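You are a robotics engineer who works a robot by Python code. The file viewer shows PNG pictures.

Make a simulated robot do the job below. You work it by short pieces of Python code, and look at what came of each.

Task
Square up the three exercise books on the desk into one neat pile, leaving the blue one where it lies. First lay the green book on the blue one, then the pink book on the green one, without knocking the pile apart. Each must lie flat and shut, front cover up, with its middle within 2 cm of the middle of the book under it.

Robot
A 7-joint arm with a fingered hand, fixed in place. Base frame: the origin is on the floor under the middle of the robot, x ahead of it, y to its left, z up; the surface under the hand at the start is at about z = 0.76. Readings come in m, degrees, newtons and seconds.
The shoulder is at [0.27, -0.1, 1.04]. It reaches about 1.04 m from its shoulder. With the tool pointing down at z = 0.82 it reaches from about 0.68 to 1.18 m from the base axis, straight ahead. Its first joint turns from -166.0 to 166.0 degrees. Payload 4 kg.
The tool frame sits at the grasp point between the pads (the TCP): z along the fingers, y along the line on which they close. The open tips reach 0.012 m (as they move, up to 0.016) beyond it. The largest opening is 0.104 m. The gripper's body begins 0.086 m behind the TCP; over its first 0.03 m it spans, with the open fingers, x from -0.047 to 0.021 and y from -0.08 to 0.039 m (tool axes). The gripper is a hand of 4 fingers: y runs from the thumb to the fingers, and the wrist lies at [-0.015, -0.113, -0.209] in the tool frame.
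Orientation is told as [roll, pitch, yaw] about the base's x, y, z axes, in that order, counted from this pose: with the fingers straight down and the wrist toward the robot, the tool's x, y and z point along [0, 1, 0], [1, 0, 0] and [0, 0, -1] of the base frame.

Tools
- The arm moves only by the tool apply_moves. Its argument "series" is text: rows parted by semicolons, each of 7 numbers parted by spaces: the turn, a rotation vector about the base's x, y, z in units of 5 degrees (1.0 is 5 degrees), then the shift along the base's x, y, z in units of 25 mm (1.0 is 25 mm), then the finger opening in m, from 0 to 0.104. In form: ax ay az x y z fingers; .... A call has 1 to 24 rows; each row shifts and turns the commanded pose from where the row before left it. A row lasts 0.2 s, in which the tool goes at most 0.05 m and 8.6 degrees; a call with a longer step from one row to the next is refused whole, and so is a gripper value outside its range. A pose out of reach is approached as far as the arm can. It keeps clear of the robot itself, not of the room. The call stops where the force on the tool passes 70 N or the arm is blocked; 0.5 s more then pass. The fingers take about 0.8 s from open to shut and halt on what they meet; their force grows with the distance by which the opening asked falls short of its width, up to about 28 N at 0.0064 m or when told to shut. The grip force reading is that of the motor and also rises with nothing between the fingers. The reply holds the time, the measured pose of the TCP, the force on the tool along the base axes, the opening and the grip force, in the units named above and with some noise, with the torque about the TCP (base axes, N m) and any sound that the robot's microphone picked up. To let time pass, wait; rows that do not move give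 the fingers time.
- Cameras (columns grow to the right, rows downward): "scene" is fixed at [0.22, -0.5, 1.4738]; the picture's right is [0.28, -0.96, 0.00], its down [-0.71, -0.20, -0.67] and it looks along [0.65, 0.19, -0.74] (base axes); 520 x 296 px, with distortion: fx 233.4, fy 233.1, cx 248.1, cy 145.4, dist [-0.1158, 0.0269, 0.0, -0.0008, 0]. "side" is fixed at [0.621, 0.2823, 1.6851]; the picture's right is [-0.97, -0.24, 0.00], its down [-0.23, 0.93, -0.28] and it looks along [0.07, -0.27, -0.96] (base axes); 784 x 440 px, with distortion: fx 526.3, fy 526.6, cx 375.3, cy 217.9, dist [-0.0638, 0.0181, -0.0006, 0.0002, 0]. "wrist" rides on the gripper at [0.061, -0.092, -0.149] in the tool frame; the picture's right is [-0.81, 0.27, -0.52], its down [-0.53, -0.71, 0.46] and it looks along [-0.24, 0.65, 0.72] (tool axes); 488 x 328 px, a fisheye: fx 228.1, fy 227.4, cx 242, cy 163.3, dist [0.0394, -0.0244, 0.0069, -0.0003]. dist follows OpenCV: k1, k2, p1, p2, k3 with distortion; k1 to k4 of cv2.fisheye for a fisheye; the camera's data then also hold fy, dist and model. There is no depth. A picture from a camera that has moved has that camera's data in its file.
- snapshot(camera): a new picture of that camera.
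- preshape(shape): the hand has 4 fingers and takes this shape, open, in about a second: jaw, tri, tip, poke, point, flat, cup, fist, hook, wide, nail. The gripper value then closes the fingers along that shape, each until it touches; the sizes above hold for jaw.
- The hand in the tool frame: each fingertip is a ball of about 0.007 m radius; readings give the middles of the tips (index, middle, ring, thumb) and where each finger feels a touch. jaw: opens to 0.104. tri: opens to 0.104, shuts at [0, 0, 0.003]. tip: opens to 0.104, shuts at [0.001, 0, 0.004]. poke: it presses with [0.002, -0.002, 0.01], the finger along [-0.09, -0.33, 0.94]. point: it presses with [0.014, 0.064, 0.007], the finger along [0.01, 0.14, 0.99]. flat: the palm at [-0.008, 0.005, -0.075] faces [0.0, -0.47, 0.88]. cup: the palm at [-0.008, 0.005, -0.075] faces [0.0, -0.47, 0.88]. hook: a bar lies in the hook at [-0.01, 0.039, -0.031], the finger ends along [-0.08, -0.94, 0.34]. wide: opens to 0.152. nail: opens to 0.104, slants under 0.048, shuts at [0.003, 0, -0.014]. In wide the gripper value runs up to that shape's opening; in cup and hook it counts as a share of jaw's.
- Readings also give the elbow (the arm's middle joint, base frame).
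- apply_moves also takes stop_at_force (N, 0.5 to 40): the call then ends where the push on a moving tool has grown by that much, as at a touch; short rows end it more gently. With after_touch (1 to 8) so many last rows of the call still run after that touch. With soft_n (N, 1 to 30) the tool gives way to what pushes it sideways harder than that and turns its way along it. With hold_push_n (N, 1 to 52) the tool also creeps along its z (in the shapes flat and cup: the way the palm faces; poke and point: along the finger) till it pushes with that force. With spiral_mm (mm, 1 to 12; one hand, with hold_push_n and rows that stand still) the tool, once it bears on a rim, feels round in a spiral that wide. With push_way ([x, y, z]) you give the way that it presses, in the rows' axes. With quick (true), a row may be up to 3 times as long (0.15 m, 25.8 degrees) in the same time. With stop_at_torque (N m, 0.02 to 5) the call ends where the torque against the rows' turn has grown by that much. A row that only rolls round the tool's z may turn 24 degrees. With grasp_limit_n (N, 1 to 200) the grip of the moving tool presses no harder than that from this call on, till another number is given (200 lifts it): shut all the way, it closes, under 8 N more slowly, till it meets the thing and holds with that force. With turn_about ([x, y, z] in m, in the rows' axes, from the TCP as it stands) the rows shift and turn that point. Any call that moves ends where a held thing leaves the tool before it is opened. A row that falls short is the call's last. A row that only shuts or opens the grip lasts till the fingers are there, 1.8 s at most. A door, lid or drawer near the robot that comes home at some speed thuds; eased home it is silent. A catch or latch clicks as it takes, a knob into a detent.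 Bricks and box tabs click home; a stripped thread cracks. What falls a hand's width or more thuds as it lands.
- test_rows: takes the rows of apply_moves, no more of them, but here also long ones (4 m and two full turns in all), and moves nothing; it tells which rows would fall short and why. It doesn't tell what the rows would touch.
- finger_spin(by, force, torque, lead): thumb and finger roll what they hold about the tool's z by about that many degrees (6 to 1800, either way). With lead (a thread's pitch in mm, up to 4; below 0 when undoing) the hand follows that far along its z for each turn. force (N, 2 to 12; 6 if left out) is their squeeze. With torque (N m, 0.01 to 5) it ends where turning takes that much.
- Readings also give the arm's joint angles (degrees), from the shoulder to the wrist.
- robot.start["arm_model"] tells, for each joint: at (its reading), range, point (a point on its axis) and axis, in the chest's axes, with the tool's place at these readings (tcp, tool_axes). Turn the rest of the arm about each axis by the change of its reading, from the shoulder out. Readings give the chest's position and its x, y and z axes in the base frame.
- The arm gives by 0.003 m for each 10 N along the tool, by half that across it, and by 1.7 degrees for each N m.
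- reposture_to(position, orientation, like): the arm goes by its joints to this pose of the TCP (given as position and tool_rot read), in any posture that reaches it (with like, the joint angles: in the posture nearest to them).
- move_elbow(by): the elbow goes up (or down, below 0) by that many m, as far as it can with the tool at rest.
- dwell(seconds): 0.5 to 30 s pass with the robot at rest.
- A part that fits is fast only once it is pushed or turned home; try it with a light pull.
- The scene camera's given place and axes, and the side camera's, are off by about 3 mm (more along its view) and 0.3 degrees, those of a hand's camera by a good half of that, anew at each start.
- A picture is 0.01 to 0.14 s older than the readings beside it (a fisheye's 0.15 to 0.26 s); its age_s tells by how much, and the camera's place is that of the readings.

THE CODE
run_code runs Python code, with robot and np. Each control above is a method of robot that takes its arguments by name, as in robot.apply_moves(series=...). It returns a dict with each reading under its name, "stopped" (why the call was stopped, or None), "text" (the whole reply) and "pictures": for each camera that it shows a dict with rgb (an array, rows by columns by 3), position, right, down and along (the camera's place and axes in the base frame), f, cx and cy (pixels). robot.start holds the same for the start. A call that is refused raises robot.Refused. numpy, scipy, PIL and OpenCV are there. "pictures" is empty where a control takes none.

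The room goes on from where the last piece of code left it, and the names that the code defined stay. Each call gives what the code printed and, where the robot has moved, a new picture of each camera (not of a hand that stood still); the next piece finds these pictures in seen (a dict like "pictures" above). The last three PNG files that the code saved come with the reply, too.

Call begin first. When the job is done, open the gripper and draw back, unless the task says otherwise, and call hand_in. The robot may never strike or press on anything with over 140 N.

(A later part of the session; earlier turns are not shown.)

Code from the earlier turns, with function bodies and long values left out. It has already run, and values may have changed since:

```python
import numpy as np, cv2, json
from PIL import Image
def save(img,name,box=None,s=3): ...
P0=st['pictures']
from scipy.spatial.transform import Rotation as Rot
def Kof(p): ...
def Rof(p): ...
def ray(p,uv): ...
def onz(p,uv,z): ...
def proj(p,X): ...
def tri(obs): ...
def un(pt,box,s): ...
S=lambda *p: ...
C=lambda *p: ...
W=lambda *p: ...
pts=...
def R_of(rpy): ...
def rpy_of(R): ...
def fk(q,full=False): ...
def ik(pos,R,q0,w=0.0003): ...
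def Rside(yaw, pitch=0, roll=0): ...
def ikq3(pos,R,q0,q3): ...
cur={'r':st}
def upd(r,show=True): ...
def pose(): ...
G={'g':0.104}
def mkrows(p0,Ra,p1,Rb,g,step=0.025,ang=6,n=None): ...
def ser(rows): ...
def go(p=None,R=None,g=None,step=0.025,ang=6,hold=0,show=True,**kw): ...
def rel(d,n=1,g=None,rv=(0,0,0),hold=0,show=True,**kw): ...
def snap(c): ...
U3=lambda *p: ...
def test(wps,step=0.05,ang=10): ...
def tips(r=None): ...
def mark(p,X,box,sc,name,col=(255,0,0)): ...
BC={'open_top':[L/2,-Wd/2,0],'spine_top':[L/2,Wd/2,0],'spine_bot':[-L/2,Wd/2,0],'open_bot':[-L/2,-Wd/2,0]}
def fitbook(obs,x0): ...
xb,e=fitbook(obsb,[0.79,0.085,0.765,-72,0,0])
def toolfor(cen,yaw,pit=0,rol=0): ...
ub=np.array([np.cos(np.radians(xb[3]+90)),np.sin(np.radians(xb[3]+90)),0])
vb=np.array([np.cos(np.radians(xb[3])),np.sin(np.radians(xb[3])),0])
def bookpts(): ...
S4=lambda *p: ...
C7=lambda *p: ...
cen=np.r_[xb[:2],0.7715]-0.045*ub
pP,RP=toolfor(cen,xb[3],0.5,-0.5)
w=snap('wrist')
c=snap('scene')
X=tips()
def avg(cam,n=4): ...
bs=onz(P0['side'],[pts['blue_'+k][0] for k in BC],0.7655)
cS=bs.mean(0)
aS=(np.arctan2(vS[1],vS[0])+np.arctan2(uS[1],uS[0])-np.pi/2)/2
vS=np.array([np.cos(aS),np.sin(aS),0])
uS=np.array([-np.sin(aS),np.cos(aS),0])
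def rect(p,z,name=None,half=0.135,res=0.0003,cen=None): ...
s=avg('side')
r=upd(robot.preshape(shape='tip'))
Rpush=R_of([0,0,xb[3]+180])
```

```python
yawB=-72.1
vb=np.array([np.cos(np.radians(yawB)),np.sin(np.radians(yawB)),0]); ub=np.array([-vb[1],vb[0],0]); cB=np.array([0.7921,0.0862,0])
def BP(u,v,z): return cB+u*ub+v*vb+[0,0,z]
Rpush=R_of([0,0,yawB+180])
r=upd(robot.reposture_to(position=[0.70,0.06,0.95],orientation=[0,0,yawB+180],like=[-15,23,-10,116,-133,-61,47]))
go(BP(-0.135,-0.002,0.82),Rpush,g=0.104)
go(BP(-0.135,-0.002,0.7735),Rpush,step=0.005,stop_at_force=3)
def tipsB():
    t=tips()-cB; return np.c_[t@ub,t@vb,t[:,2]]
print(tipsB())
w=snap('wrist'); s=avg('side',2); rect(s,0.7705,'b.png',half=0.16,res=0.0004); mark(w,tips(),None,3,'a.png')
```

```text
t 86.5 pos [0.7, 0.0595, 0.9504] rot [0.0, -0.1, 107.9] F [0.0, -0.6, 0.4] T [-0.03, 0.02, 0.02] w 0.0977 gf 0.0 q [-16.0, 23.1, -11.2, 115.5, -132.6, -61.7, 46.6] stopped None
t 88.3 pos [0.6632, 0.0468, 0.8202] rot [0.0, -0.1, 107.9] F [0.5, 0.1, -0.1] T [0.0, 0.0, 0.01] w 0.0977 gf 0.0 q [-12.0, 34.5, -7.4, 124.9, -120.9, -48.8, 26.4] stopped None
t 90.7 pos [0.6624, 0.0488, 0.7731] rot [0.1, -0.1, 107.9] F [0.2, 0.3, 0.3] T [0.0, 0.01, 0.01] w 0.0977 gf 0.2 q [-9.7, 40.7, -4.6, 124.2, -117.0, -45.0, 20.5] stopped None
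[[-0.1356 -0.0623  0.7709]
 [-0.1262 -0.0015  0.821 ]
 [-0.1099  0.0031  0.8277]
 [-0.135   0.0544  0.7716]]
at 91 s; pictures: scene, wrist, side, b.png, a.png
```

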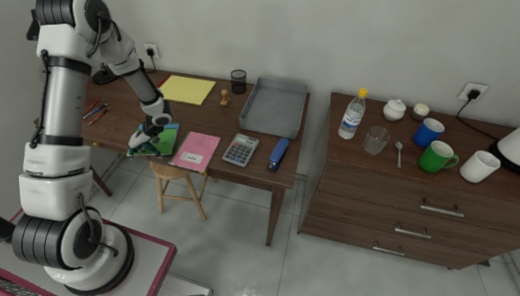

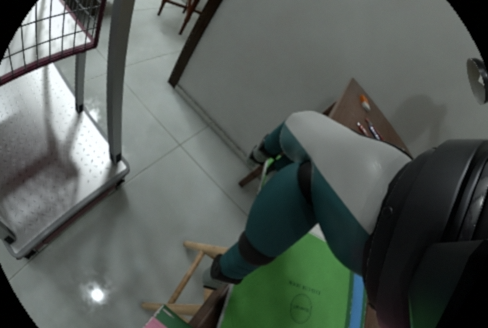

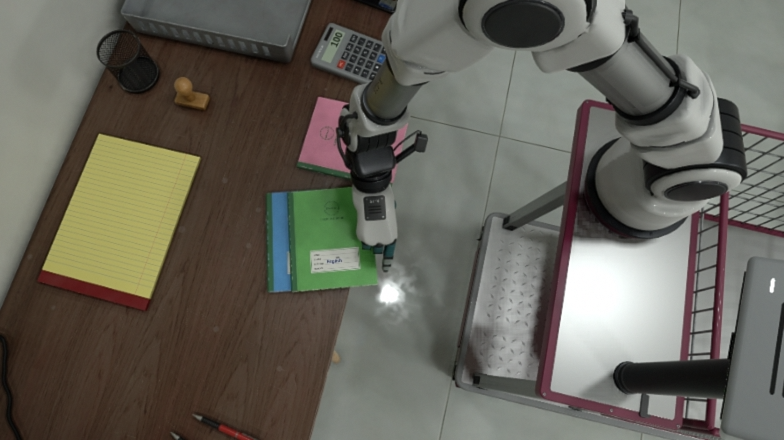

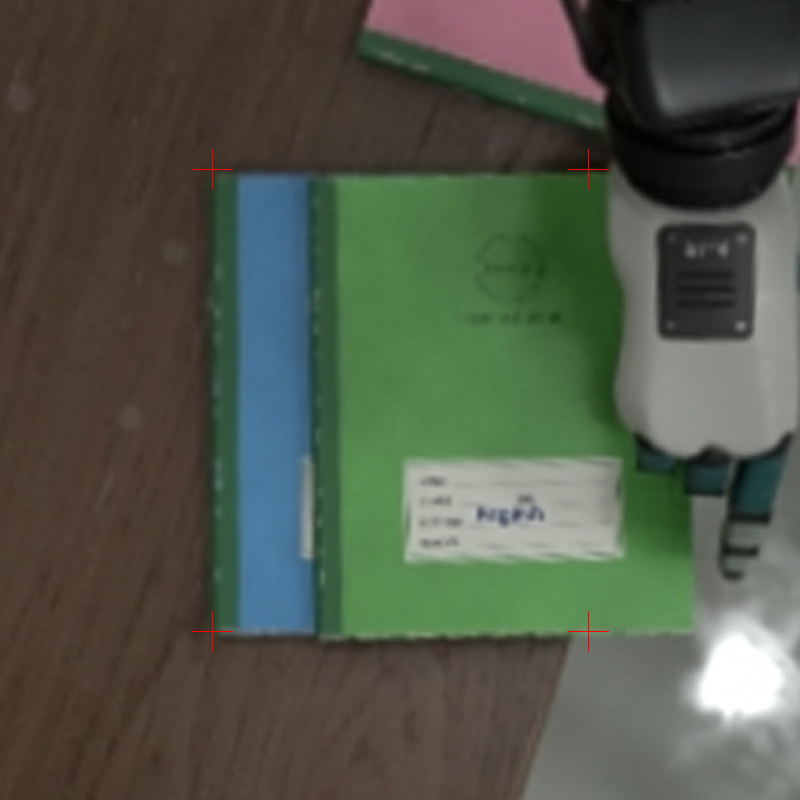

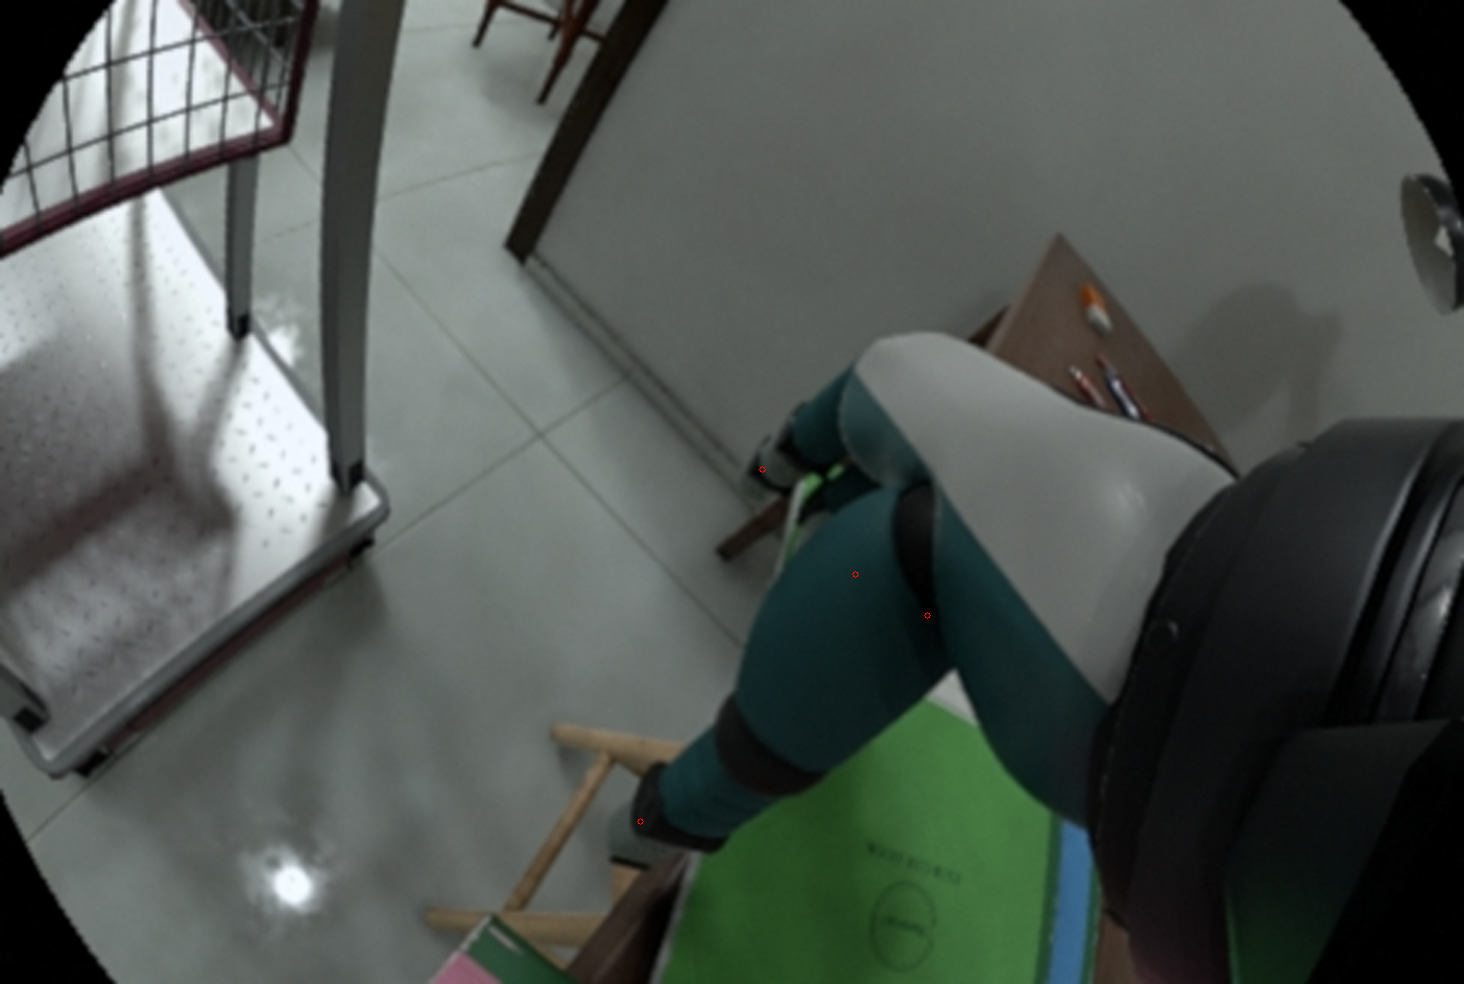

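```python
go(BP(-0.093,0.000,0.7722),Rpush,step=0.0025,stop_at_force=4)
print(tipsB(),cur['r'].get('touch'))
s=avg('side',3); rect(s,0.7705,'b.png')
```

```text
t 96.9 pos [0.7045, 0.0571, 0.7706] rot [0.0, 0.2, 108.0] F [-0.7, -0.8, -0.1] T [0.03, 0.0, 0.04] w 0.0977 gf 0.0 q [-11.1, 43.2, -5.7, 117.1, -119.6, -47.5, 25.6] stopped None
[[-0.0931 -0.0572  0.7681]
 [-0.0837  0.0033  0.8185]
 [-0.0674  0.0078  0.8253]
 [-0.0923  0.0595  0.7694]] None
at 97 s; pictures: scene, wrist, side, b.png
```

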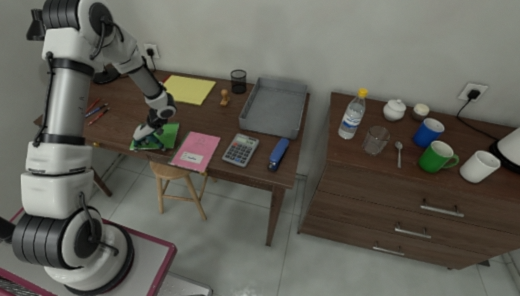

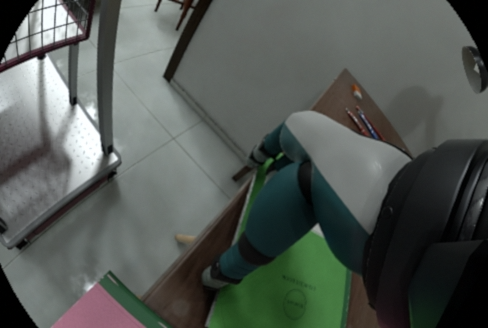

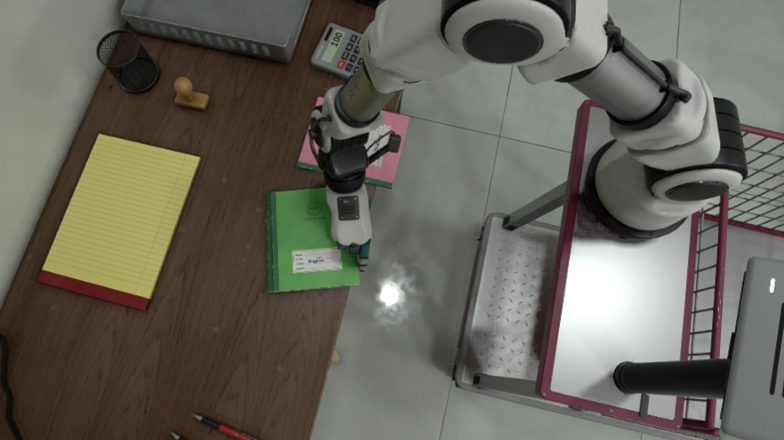

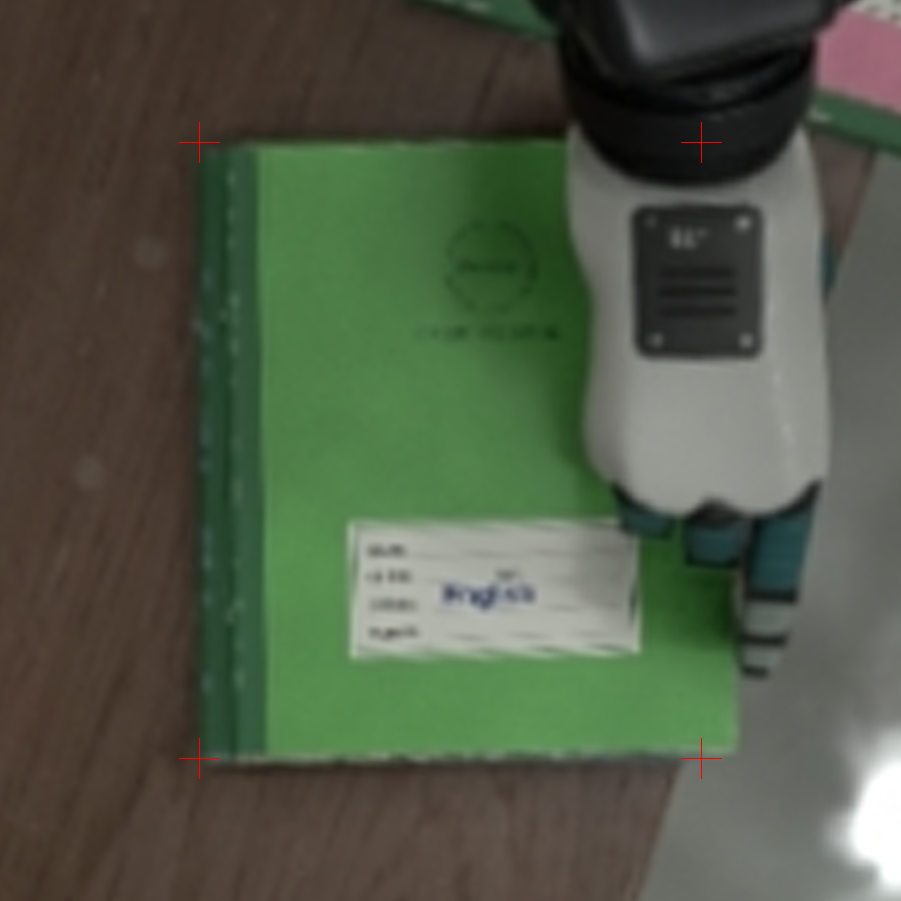

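```python
rel(0.009*ub+[0,0,0.0008],6,rv=(0,0,-0.9),stop_at_force=4)
print(tipsB(),cur['r'].get('touch'))
s=avg('side',3); rect(s,0.7705,'a.png')
rel(-0.012*ub+[0,0,0.002],3)
rel(-0.03*ub+[0,0,0.06],4)
s=avg('side',3); rect(s,0.7705,'b.png')
```

```text
t 100.9 pos [0.7136, 0.0595, 0.7714] rot [0.1, 0.0, 106.9] F [0.7, 0.4, 0.3] T [0.01, -0.01, 0.03] w 0.0977 gf 0.0 q [-11.3, 43.5, -5.9, 115.9, -119.5, -47.9, 27.0] stopped None
[[-0.0826 -0.0567  0.7691]
 [-0.0743  0.0041  0.8193]
 [-0.058   0.009   0.8261]
 [-0.084   0.06    0.77  ]] None
t 103.7 pos [0.7003, 0.056, 0.7734] rot [0.0, 0.0, 106.9] F [-0.3, -0.4, -0.2] T [0.01, 0.0, 0.0] w 0.0977 gf 0.0 q [-10.9, 42.5, -5.7, 118.0, -118.8, -47.2, 25.6] stopped None
t 104.9 pos [0.6724, 0.0448, 0.8326] rot [0.0, 0.0, 106.9] F [-0.4, 0.2, -0.2] T [0.01, -0.03, 0.0] w 0.0977 gf 0.1 q [-11.9, 33.1, -7.7, 123.9, -122.3, -49.7, 29.1] stopped None
at 105 s; pictures: scene, wrist, side, a.png, b.png
```

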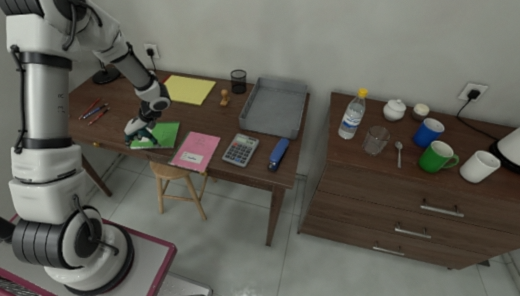

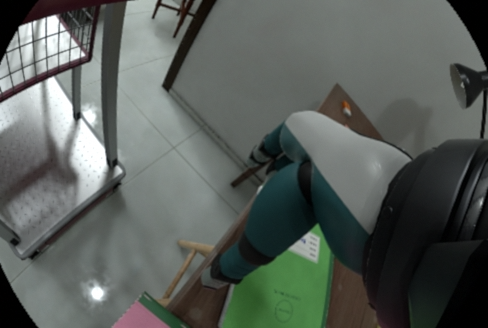

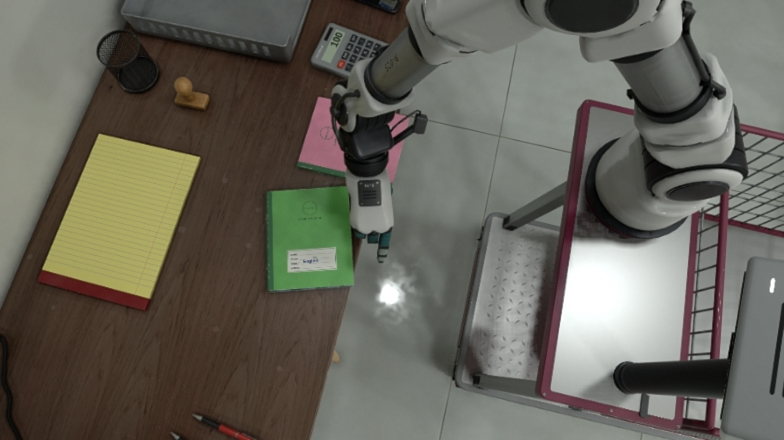

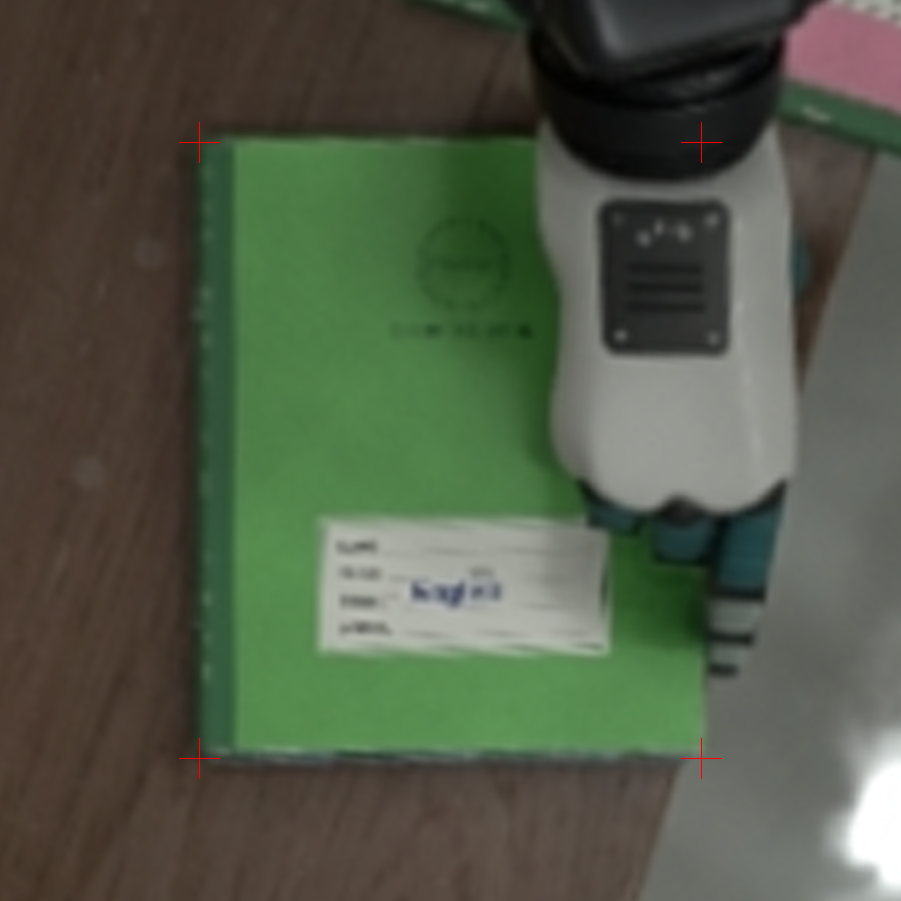

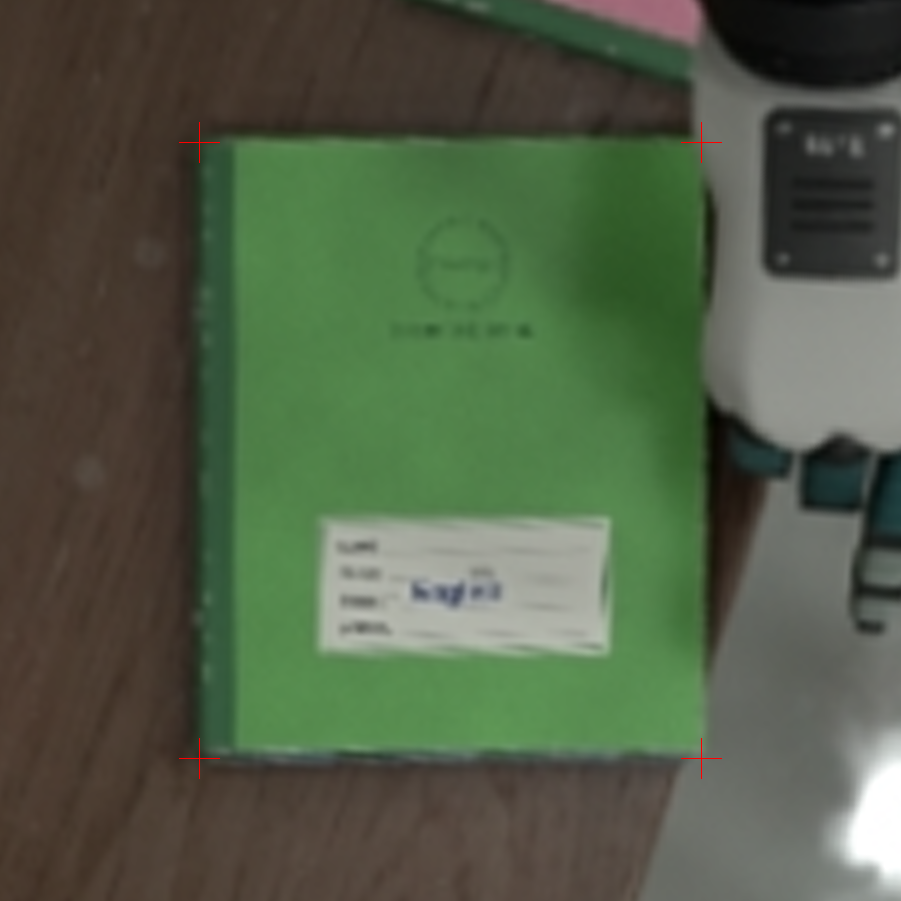

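```python
cands=[('pick',[0.682,-0.174,0.763],(28,0,0)),('pick',[0.682,-0.174,0.763],(32,0,0)),('pre',[0.648,-0.195,0.763],(32,0,0)),('pre',[0.655,-0.20,0.763],(40,0,0)),('up',[0.70,-0.174,0.80],(32,0,0)),('up2',[0.76,-0.16,0.88],(28,0,0)),
('m1',[0.78,-0.08,0.90],(10,5,-10)),('m2',[0.78,0.0,0.90],(-5,5,-10)),('m3',[0.76,0.07,0.90],(-20,5,-10)),('m4',[0.72,0.11,0.89],(-35,5,-8)),('m5',[0.675,0.13,0.87],(-44,3,-3)),('m6',[0.675,0.13,0.82],(-44,0,0)),('place',[0.675,0.13,0.773],(-44,0,0)),('place',[0.675,0.13,0.773],(-44,0,-5)),('place',[0.675,0.13,0.773],(-44,5,0)),('place',[0.675,0.13,0.773],(-44,-5,8))]
qq={q3:np.array([40,55,q3,142,-60,-57,160.]) for q3 in(-20,0,20)}
for nm,p,a in cands:
    out=[]
    for q3 in qq:
        qq[q3]=ikq3(np.array(p),Rside(*a),qq[q3],q3)[0]; out.append(np.round(qq[q3]).astype(int))
    print(nm,a,*out)
```

```text
pick (28, 0, 0) [ 15  60 -20 146 -53 -81 171] [ 36  57   0 146 -52 -65 158] [ 57  60  20 146 -47 -50 143]
pick (32, 0, 0) [ 17  59 -20 144 -58 -79 170] [ 37  56   0 144 -58 -62 159] [ 58  59  20 144 -53 -46 145]
pre (32, 0, 0) [ 24  60 -20 145 -64 -78 165] [ 45  57   0 145 -63 -61 155] [ 66  60  20 145 -59 -43 143]
pre (40, 0, 0) [ 26  58 -20 140 -73 -74 167] [ 46  55   0 140 -75 -56 161] [ 66  58  20 140 -75 -37 155]
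up (32, 0, 0) [ 16  52 -20 144 -60 -73 175] [ 35  49   0 144 -59 -59 166] [ 55  52  20 144 -55 -45 154]
up2 (28, 0, 0) [  8  36 -20 143 -58 -61 191] [ 26  34   0 143 -56 -51 183] [ 44  36  20 143 -51 -42 173]
m1 (10, 5, -10) [-22  29 -20 147  -7 -44 180] [ -4  28   0 147   2 -43 166] [ 14  29  20 147  10 -44 153]
m2 (-5, 5, -10) [-43  31 -20 140  38 -34 169] [-26  29   0 140  46 -41 157] [ -8  31  20 140  50 -48 148]
m3 (-20, 5, -10) [-58  35 -20 130  88 -34 145] [-41  33   0 130  85 -45 143] [-24  35  20 130  82 -55 142]
m4 (-35, 5, -8) [-65  39 -20 121 118 -42 136] [-49  37   0 121 108 -52 142] [-33  39  20 121 101 -63 145]
m5 (-44, 3, -3) [-71  43 -20 119 126 -46 145] [-55  41   0 119 115 -56 153] [-38  43  20 119 107 -68 158]
m6 (-44, 0, 0) [-72  51 -20 118 121 -43 157] [-56  49   0 118 109 -56 165] [-39  51  20 118 100 -70 168]
place (-44, 0, 0) [-72  57 -20 116 120 -40 161] [-56  55   0 116 106 -55 169] [-39  57  20 116  96 -70 173]
place (-44, 0, -5) [-72  58 -20 114 125 -42 152] [-55  55   0 114 110 -56 162] [-39  58  20 114 100 -71 166]
place (-44, 5, 0) [-71  55 -20 117 121 -36 158] [-54  52   0 117 107 -50 167] [-38  55  20 117  97 -65 171]
place (-44, -5, 8) [-74  59 -20 118 110 -43 177] [-57  57   0 118  99 -59 183] [-40  59  20 118  90 -75 184]
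at 105 s; pictures: none, as the robot has not moved
```

```python
go([0.72,-0.05,0.96],Rpush)
r=upd(robot.preshape(shape='tri')); G['g']=0.04; rel([0,0,0],1,hold=2)
pA=np.array([0.70,-0.27,0.94]); RA=Rside(40,0,-15)
q,e=ikq3(pA,RA,[45,40,5,142,-60,-50,160],5); print(q,e)
r=upd(robot.reposture_to(position=[float(v) for v in pA],orientation=[float(v) for v in rpy_of(RA)],like=[float(v) for v in q]))
wp_in=[([0.64,-0.27,0.88],Rside(38,0,-10)),([0.64,-0.22,0.80],Rside(35,0,-3)),([0.645,-0.197,0.763],Rside(31))]
wp_carry=[([0.6815,-0.1735,0.763],Rside(31)),([0.69,-0.1735,0.82],Rside(31,0,-4)),([0.74,-0.165,0.88],Rside(28,0,-10)),([0.79,-0.08,0.88],Rside(10,2,-12)),([0.78,0.0,0.88],Rside(-5,2,-10)),([0.76,0.07,0.88],Rside(-20,2,-8)),([0.675,0.13,0.86],Rside(-41,0,-3)),([0.675,0.13,0.773],Rside(-41,0,-3))]
test(wp_in+wp_carry,0.08,16)
```

```text
t 109.0 pos [0.7202, -0.0485, 0.9621] rot [0.0, 0.4, 108.0] F [0.0, -1.4, 0.0] T [-0.02, 0.01, 0.01] w 0.0977 gf 0.1 q [-7.0, 24.3, -15.8, 111.8, -138.2, -69.8, 39.7] stopped None
t 110.0 pos [0.7198, -0.0482, 0.9618] rot [0.1, 0.4, 108.1] F [-0.4, -0.1, 0.4] T [0.01, 0.01, -0.01] w 0.093 gf 0.0 q [-7.0, 24.3, -15.8, 111.8, -138.2, -69.8, 39.8] stopped None
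t 112.0 pos [0.7199, -0.0482, 0.9618] rot [0.1, 0.4, 108.1] F [0.6, 0.6, 0.0] T [-0.01, 0.03, -0.01] w 0.0401 gf 0.1 q [-7.0, 24.3, -15.8, 111.8, -138.2, -69.8, 39.8] stopped None
[ 52.782   27.1703   5.     138.2412 -88.6515 -50.3722 179.4931] 9.401797722951034e-10
t 116.6 pos [0.7005, -0.2703, 0.9397] rot [89.8, 75.1, -50.0] F [-0.1, -0.5, 0.1] T [0.0, -0.01, -0.01] w 0.0393 gf 0.0 q [107.3, 63.0, 75.9, 138.4, -55.7, 7.4, 134.3] stopped None
2 4 5 6 7 8 10 12 13 15 17 would fall short: row 7, 8, 9, 10, 11, 12, 13, 14, 15, 16, 17 (row 7: joint 4 at its end (1 is at the shoulder); short by 0.028 m and 2.0 degrees; another posture of the arm reaches the last pose)
fingertips at the last pose, as now bent (base frame): [[0.671, 0.12, 0.747], [0.683, 0.133, 0.746], [0.65, 0.186, 0.779], [0.678, 0.129, 0.801]]
at 117 s; pictures: scene, wrist, side
```

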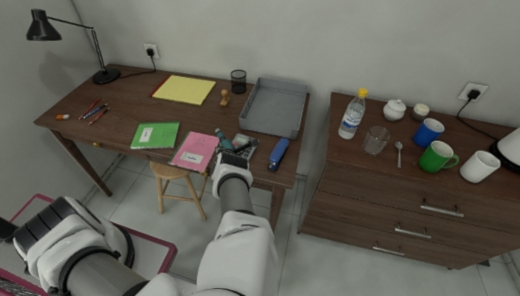

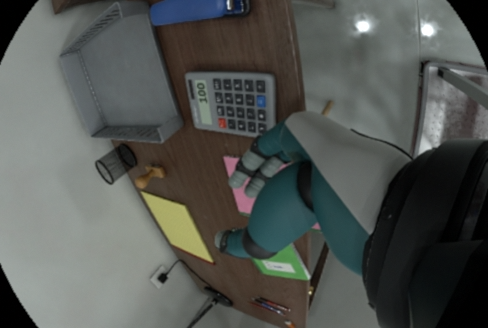

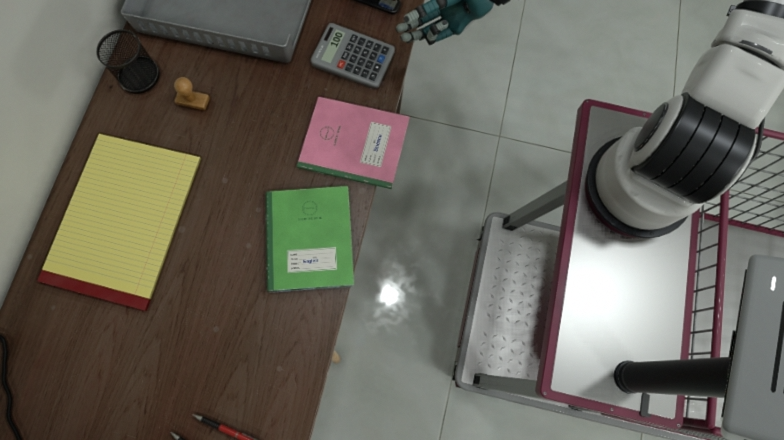

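```python
print(cur['r']['elbow'])
r=upd(robot.move_elbow(by=0.12)); print(r['elbow'])
def scan(wps,q0=[45,55,0,142,-60,-57,160.],q3s=(-15,5,25)):
    qq={q3:np.array(q0) for q3 in q3s}
    for p,R in wps:
        out=[]
        for q3 in qq:
            qq[q3]=ikq3(np.array(p),R,qq[q3],q3)[0]; out.append(np.round(qq[q3]).astype(int))
        print(p,np.round(Rot.from_matrix(R@Rside(0).T).as_euler('ZYX',degrees=True)),*out)
wp_in=[([0.64,-0.29,0.88],Rside(42,0,-8)),([0.64,-0.24,0.80],Rside(38,0,-2)),([0.645,-0.20,0.763],Rside(35))]
wp_carry=[([0.6815,-0.1735,0.763],Rside(35)),([0.685,-0.185,0.83],Rside(38,0,0)),([0.76,-0.185,0.85],Rside(35,0,-4)),([0.81,-0.14,0.86],Rside(22,0,-8)),([0.82,-0.06,0.86],Rside(5,0,-8)),([0.80,0.02,0.86],Rside(-10,0,-8)),([0.75,0.09,0.86],Rside(-25,0,-6)),([0.675,0.13,0.85],Rside(-37,0,-5)),([0.675,0.13,0.773],Rside(-37,0,-5))]
scan(wp_in+wp_carry)
test(wp_in+wp_carry,0.08,16)
```

```text
[0.196, -0.4757, 1.2232]
t 119.1 pos [0.7007, -0.2705, 0.9397] rot [89.8, 75.1, -49.8] F [-0.5, 1.1, -0.8] T [-0.04, 0.01, 0.04] w 0.0393 gf 0.1 q [102.7, 51.5, 67.0, 138.3, 60.7, 8.5, 20.5] stopped None
[0.2325, -0.4402, 1.2899]
[0.64, -0.29, 0.88] [42.  0. -8.] [ 45  37 -15 138 -96 -63 177] [  62   36    5  138 -100  -51  178] [  80   39   25  138 -105  -39  182]
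[0.64, -0.24, 0.8] [38.  0. -2.] [ 38  50 -15 141 -80 -66 167] [ 58  49   5 141 -82 -50 164] [ 77  53  25 141 -83 -33 161]
[0.645, -0.2, 0.763] [35.  0.  0.] [ 31  58 -15 144 -69 -72 163] [ 52  56   5 144 -68 -54 155] [ 73  61  25 144 -64 -35 143]
[0.6815, -0.1735, 0.763] [35.  0.  0.] [ 23  57 -15 142 -62 -73 167] [ 43  56   5 142 -61 -56 157] [ 64  61  25 142 -56 -39 143]
[0.685, -0.185, 0.83] [38.  0.  0.] [ 26  45 -15 144 -73 -65 175] [ 45  43   5 144 -73 -51 170] [ 63  47  25 144 -71 -37 164]
[0.76, -0.185, 0.85] [35.  0. -4.] [ 18  42 -15 138 -65 -61 182] [ 36  41   5 138 -64 -49 175] [ 54  44  25 138 -61 -37 166]
[0.81, -0.14, 0.86] [22.  0. -8.] [  2  40 -15 140 -35 -58 181] [ 20  39   5 140 -30 -51 167] [ 38  42  25 140 -22 -45 151]
[0.82, -0.06, 0.86] [ 5.  0. -8.] [-22  40 -15 140   5 -51 182] [ -4  39   5 140  12 -53 166] [ 14  42  25 140  18 -57 150]
[0.8, 0.02, 0.86] [-10.   0.  -8.] [-43  41 -15 135  45 -43 174] [-25  40   5 135  50 -52 162] [ -8  43  25 135  51 -62 152]
[0.75, 0.09, 0.86] [-25.   0.  -6.] [-58  43 -15 127  87 -41 159] [-41  42   5 127  83 -54 157] [-24  45  25 127  79 -67 155]
[0.675, 0.13, 0.85] [-37.   0.  -5.] [-69  45 -15 122 114 -47 153] [-52  44   5 122 105 -59 158] [-35  47  25 122  97 -72 161]
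[0.675, 0.13, 0.773] [-37.   0.  -5.] [-69  56 -15 119 110 -43 161] [-52  55   5 119  99 -58 166] [-35  59  25 119  91 -74 168]
2 4 5 6 7 8 9 11 13 15 17 18 every row is in reach
fingertips at the last pose, as now bent (base frame): [[0.671, 0.12, 0.747], [0.682, 0.133, 0.746], [0.646, 0.184, 0.778], [0.678, 0.131, 0.801]]
at 119 s; pictures: scene, wrist, side
```

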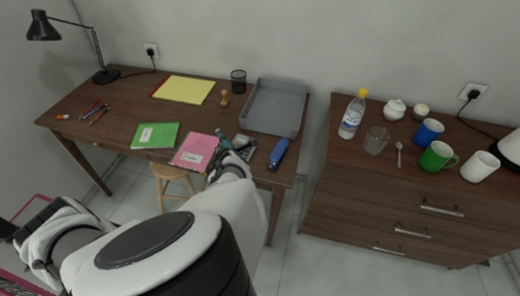

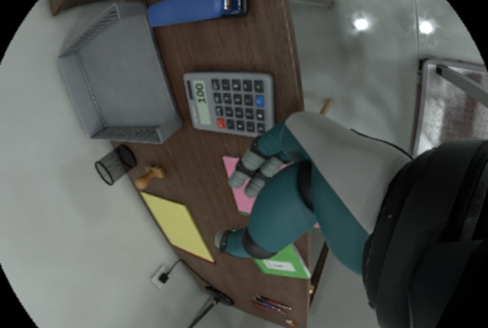

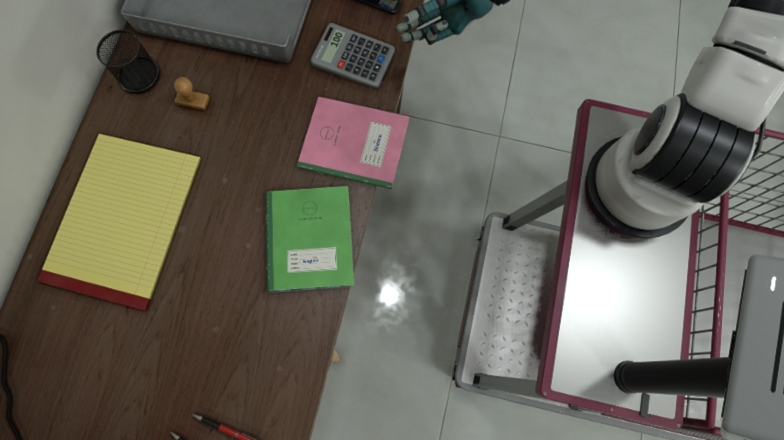

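```python
qn=np.array(cur['r']['joint angles'])
for p,a in [([0.76,-0.20,0.93],(28,0,-30)),([0.72,-0.24,0.90],(35,0,-25)),([0.66,-0.27,0.88],(35,0,-20)),([0.66,-0.27,0.88],(35,-10,-20)),([0.74,-0.24,0.92],(28,0,-35))]:
    q,e=ikq3(np.array(p),Rside(*a),[45,40,5,142,-60,-50,160],8); print(p,a,np.round(q),e)
    P=[fk(qn+(q-qn)*t,True) for t in np.linspace(0,1,11)]
    print('  min tcp z',min(x[0][2] for x in P),'max x',max(x[0][0] for x in P),'elbow-camera',min(np.linalg.norm(x[2][3]-[0.22,-0.5,1.4738]) for x in P))
```

```text
[0.76, -0.2, 0.93] (28, 0, -30) [ 34.  29.   8. 147. -34. -53. 143.] 3.6856664478929036e-12
  min tcp z 0.8141875865007254 max x 0.759999999999958 elbow-camera 0.19035506671273245
[0.72, -0.24, 0.9] (35, 0, -25) [ 48.  34.   8. 144. -58. -52. 149.] 1.0205751353631538e-07
  min tcp z 0.8126411421978903 max x 0.722036199859337 elbow-camera 0.19017342568989581
[0.66, -0.27, 0.88] (35, 0, -20) [ 60.  36.   8. 146. -72. -52. 151.] 1.2173076239537908e-13
  min tcp z 0.8084369739213642 max x 0.6998037467070102 elbow-camera 0.18977156485227237
[0.66, -0.27, 0.88] (35, -10, -20) [ 63.  44.   8. 144. -74. -62. 149.] 6.145772979179032e-11
  min tcp z 0.8010769670414816 max x 0.6998037467070102 elbow-camera 0.1916023906071133
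[0.74, -0.24, 0.92] (28, 0, -35) [ 42.  32.   8. 148. -38. -57. 135.] 1.601213625872997e-11
  min tcp z 0.8093962149924306 max x 0.7399999999984236 elbow-camera 0.19030747445864132
at 119 s; pictures: none, as the robot has not moved
```

```python
for p,a in [([0.80,-0.22,1.0],(25,10,-40)),([0.78,-0.24,0.98],(30,10,-35)),([0.76,-0.24,0.96],(30,15,-35)),([0.78,-0.22,1.0],(25,20,-45)),([0.74,-0.25,0.96],(32,20,-35))]:
    q,e=ikq3(np.array(p),Rside(*a),[45,40,5,142,-60,-50,160],12); print(p,a,np.round(q),e)
    P=[fk(qn+(q-qn)*t,True) for t in np.linspace(0,1,11)]
    print('  min tcp z',min(x[0][2] for x in P),'max x',max(x[0][0] for x in P),'elbow-camera',min(np.linalg.norm(x[2][3]-[0.22,-0.5,1.4738]) for x in P))
```

```text
[0.8, -0.22, 1.0] (25, 10, -40) [ 32.  16.  12. 140. -24. -30. 137.] 1.2017244337520808e-08
  min tcp z 0.848706133413947 max x 0.7999999992341472 elbow-camera 0.18614135617088362
[0.78, -0.24, 0.98] (30, 10, -35) [ 40.  18.  12. 140. -46. -31. 151.] 3.812795301017779e-11
  min tcp z 0.8474496489243011 max x 0.7799999999971332 elbow-camera 0.1857428507293557
[0.76, -0.24, 0.96] (30, 15, -35) [ 40.  18.  12. 142. -44. -28. 147.] 5.398731880858948e-13
  min tcp z 0.8444932391240885 max x 0.7599999999999522 elbow-camera 0.18560984737747124
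[0.78, -0.22, 1.0] (25, 20, -45) [ 31.  11.  12. 141. -15. -19. 122.] 5.938126976991357e-12
  min tcp z 0.8549921368335768 max x 0.7799999999996925 elbow-camera 0.18506071896487683
[0.74, -0.25, 0.96] (32, 20, -35) [ 42.  15.  12. 142. -55. -23. 153.] 2.6309147240880263e-10
  min tcp z 0.849033874823166 max x 0.7399999999859821 elbow-camera 0.18444837160601685
at 119 s; pictures: none, as the robot has not moved
```

```python
go([0.73,-0.24,0.95],Rside(35,0,-20),step=0.015,ang=3); print(cur['r']['elbow'])
if cur['r']['elbow'][2]<1.33 or cur['r']['elbow'][0]>0.3:
    go([0.80,-0.20,1.0],Rside(25,10,-35),step=0.015,ang=4); print(cur['r']['elbow'])
```

```text
t 120.0 pos [0.7291, -0.2406, 0.9504] rot [90.4, 70.1, -55.1] F [0.1, -0.1, -0.4] T [0.01, -0.01, -0.02] w 0.0393 gf 0.0 q [102.9, 72.9, 83.9, 143.0, 55.8, -23.6, 23.5] stopped None
[0.2155, -0.5047, 1.1609]
t 121.9 pos [0.8007, -0.1986, 1.0001] rot [72.6, 53.7, -79.1] F [0.3, 0.3, 0.5] T [-0.03, 0.01, 0.0] w 0.0393 gf 0.1 q [84.4, 63.6, 92.0, 140.3, 54.1, -50.8, 36.7] stopped None
[0.3489, -0.4753, 1.2297]
at 122 s; pictures: scene, wrist, side
```

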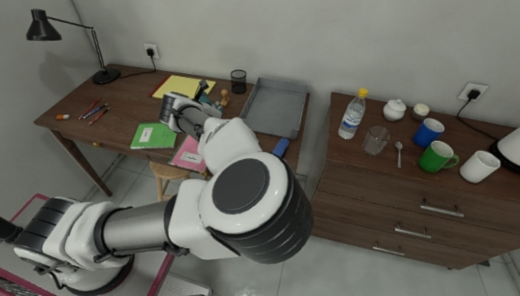

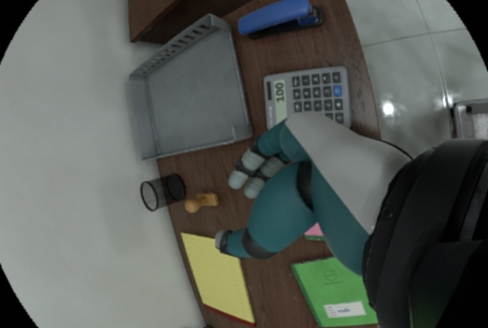

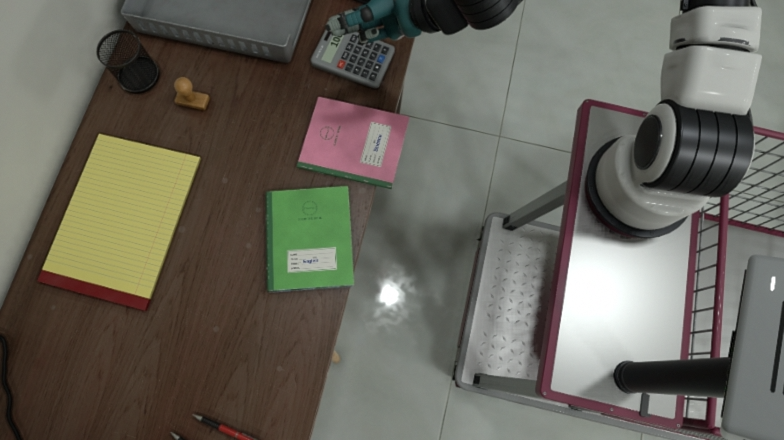

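```python
r=upd(robot.move_elbow(by=0.2)); print(r['elbow'])
wp0=[([0.72,-0.24,0.90],Rside(35,0,-22)),([0.64,-0.25,0.84],Rside(38,0,-10)),([0.64,-0.215,0.79],Rside(36,0,-3)),([0.645,-0.20,0.763],Rside(35))]
scan(wp0)
test(wp0+wp_carry,0.08,16)
```

```text
t 123.8 pos [0.8007, -0.199, 1.0] rot [72.9, 54.0, -78.9] F [-1.2, 0.2, 0.8] T [0.0, 0.01, 0.05] w 0.0393 gf 0.0 q [67.6, 22.6, 55.6, 140.2, 4.3, -23.1, 107.4] stopped None
[0.3707, -0.2573, 1.424]
[0.72, -0.24, 0.9] [ 35.   0. -22.] [ 28  34 -15 144 -63 -62 161] [ 46  33   5 144 -62 -52 155] [ 64  36  25 144 -58 -42 147]
[0.64, -0.25, 0.84] [ 38.   0. -10.] [ 40  43 -15 144 -79 -65 162] [ 59  42   5 144 -80 -51 159] [ 77  46  25 144 -80 -37 155]
[0.64, -0.215, 0.79] [36. -0. -3.] [ 35  53 -15 145 -72 -69 162] [ 55  51   5 145 -72 -52 155] [ 75  56  25 145 -69 -35 147]
[0.645, -0.2, 0.763] [35.  0.  0.] [ 31  58 -15 144 -69 -72 163] [ 52  56   5 144 -68 -54 155] [ 73  61  25 144 -64 -35 143]
2 4 5 6 7 8 9 10 12 14 16 18 19 every row is in reach
fingertips at the last pose, as now bent (base frame): [[0.671, 0.119, 0.747], [0.681, 0.133, 0.745], [0.646, 0.184, 0.778], [0.678, 0.13, 0.801]]
at 124 s; pictures: scene, wrist, side
```

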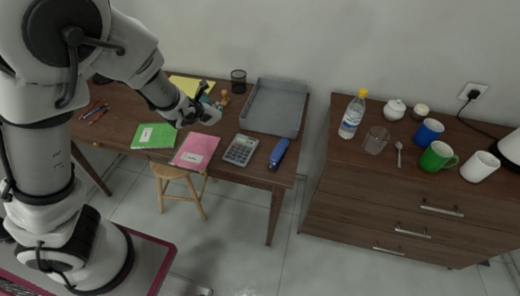

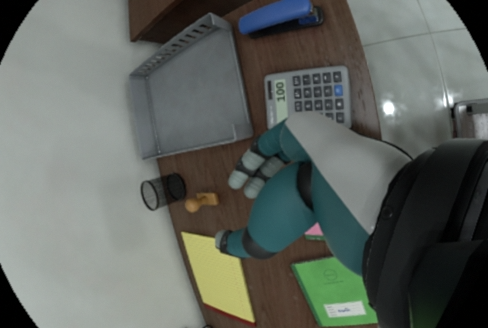

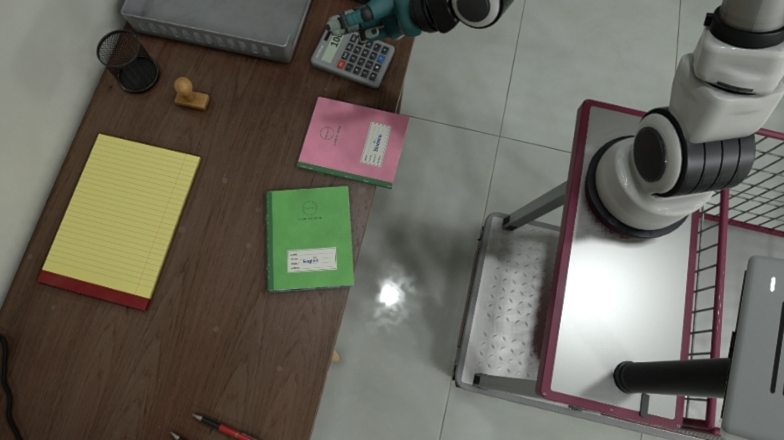

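```python
for p,R in wp0:
    r=go(p,R,step=0.015,ang=4); print(r['elbow'])
    if r['stopped'] or np.linalg.norm(np.array(r['elbow'])-[0.22,-0.5,1.4738])<0.17 or np.linalg.norm(np.array(r['position'])-p)>0.006: print('halt'); break
print(tips())
w=snap('wrist'); s=snap('side')
X=np.r_[tips()[[0,1,3]],[[0.670,-0.1955,0.7655],[0.698,-0.1955,0.7604]]]
mark(w,X,None,3,'a.png'); mark(s,X,(280,40,520,230),4,'b.png')
test(wp_carry,0.08,16)
```

```text
t 126.1 pos [0.7199, -0.2395, 0.9001] rot [89.3, 67.5, -55.8] F [-0.3, -0.6, -0.4] T [-0.04, 0.02, -0.01] w 0.0393 gf 0.0 q [91.1, 53.3, 58.2, 144.4, -27.3, -22.2, 105.6] stopped None
[0.296, -0.4528, 1.2793]
t 127.8 pos [0.6403, -0.2508, 0.839] rot [91.9, 80.2, -50.1] F [-0.1, -1.3, 0.6] T [0.0, 0.03, -0.02] w 0.0393 gf 0.1 q [105.7, 66.5, 56.7, 144.5, -35.5, -4.9, 103.3] stopped None
[0.1976, -0.4927, 1.19]
t 129.3 pos [0.6388, -0.2157, 0.7906] rot [87.3, 86.8, -56.4] F [-0.3, -0.5, 0.1] T [0.01, 0.02, 0.01] w 0.0393 gf 0.1 q [97.1, 70.2, 47.6, 145.4, -32.1, -12.8, 102.6] stopped None
[0.2467, -0.5093, 1.1557]
t 130.3 pos [0.6456, -0.1987, 0.7616] rot [-106.4, 89.8, 108.3] F [-0.4, 0.0, -0.7] T [0.0, -0.01, -0.01] w 0.0393 gf 0.0 q [92.7, 73.9, 44.0, 144.2, -31.2, -16.7, 103.6] stopped None
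[0.2795, -0.5146, 1.1307]
[[ 0.6539 -0.2029  0.7342]
 [ 0.6439 -0.1882  0.7343]
 [ 0.5865 -0.2094  0.7689]
 [ 0.6483 -0.197   0.79  ]]
1 2 3 4 6 8 10 12 13 every row is in reach
fingertips at the last pose, as now bent (base frame): [[0.671, 0.119, 0.748], [0.682, 0.133, 0.747], [0.646, 0.183, 0.779], [0.678, 0.13, 0.802]]
at 130 s; pictures: scene, wrist, side, a.png, b.png
```

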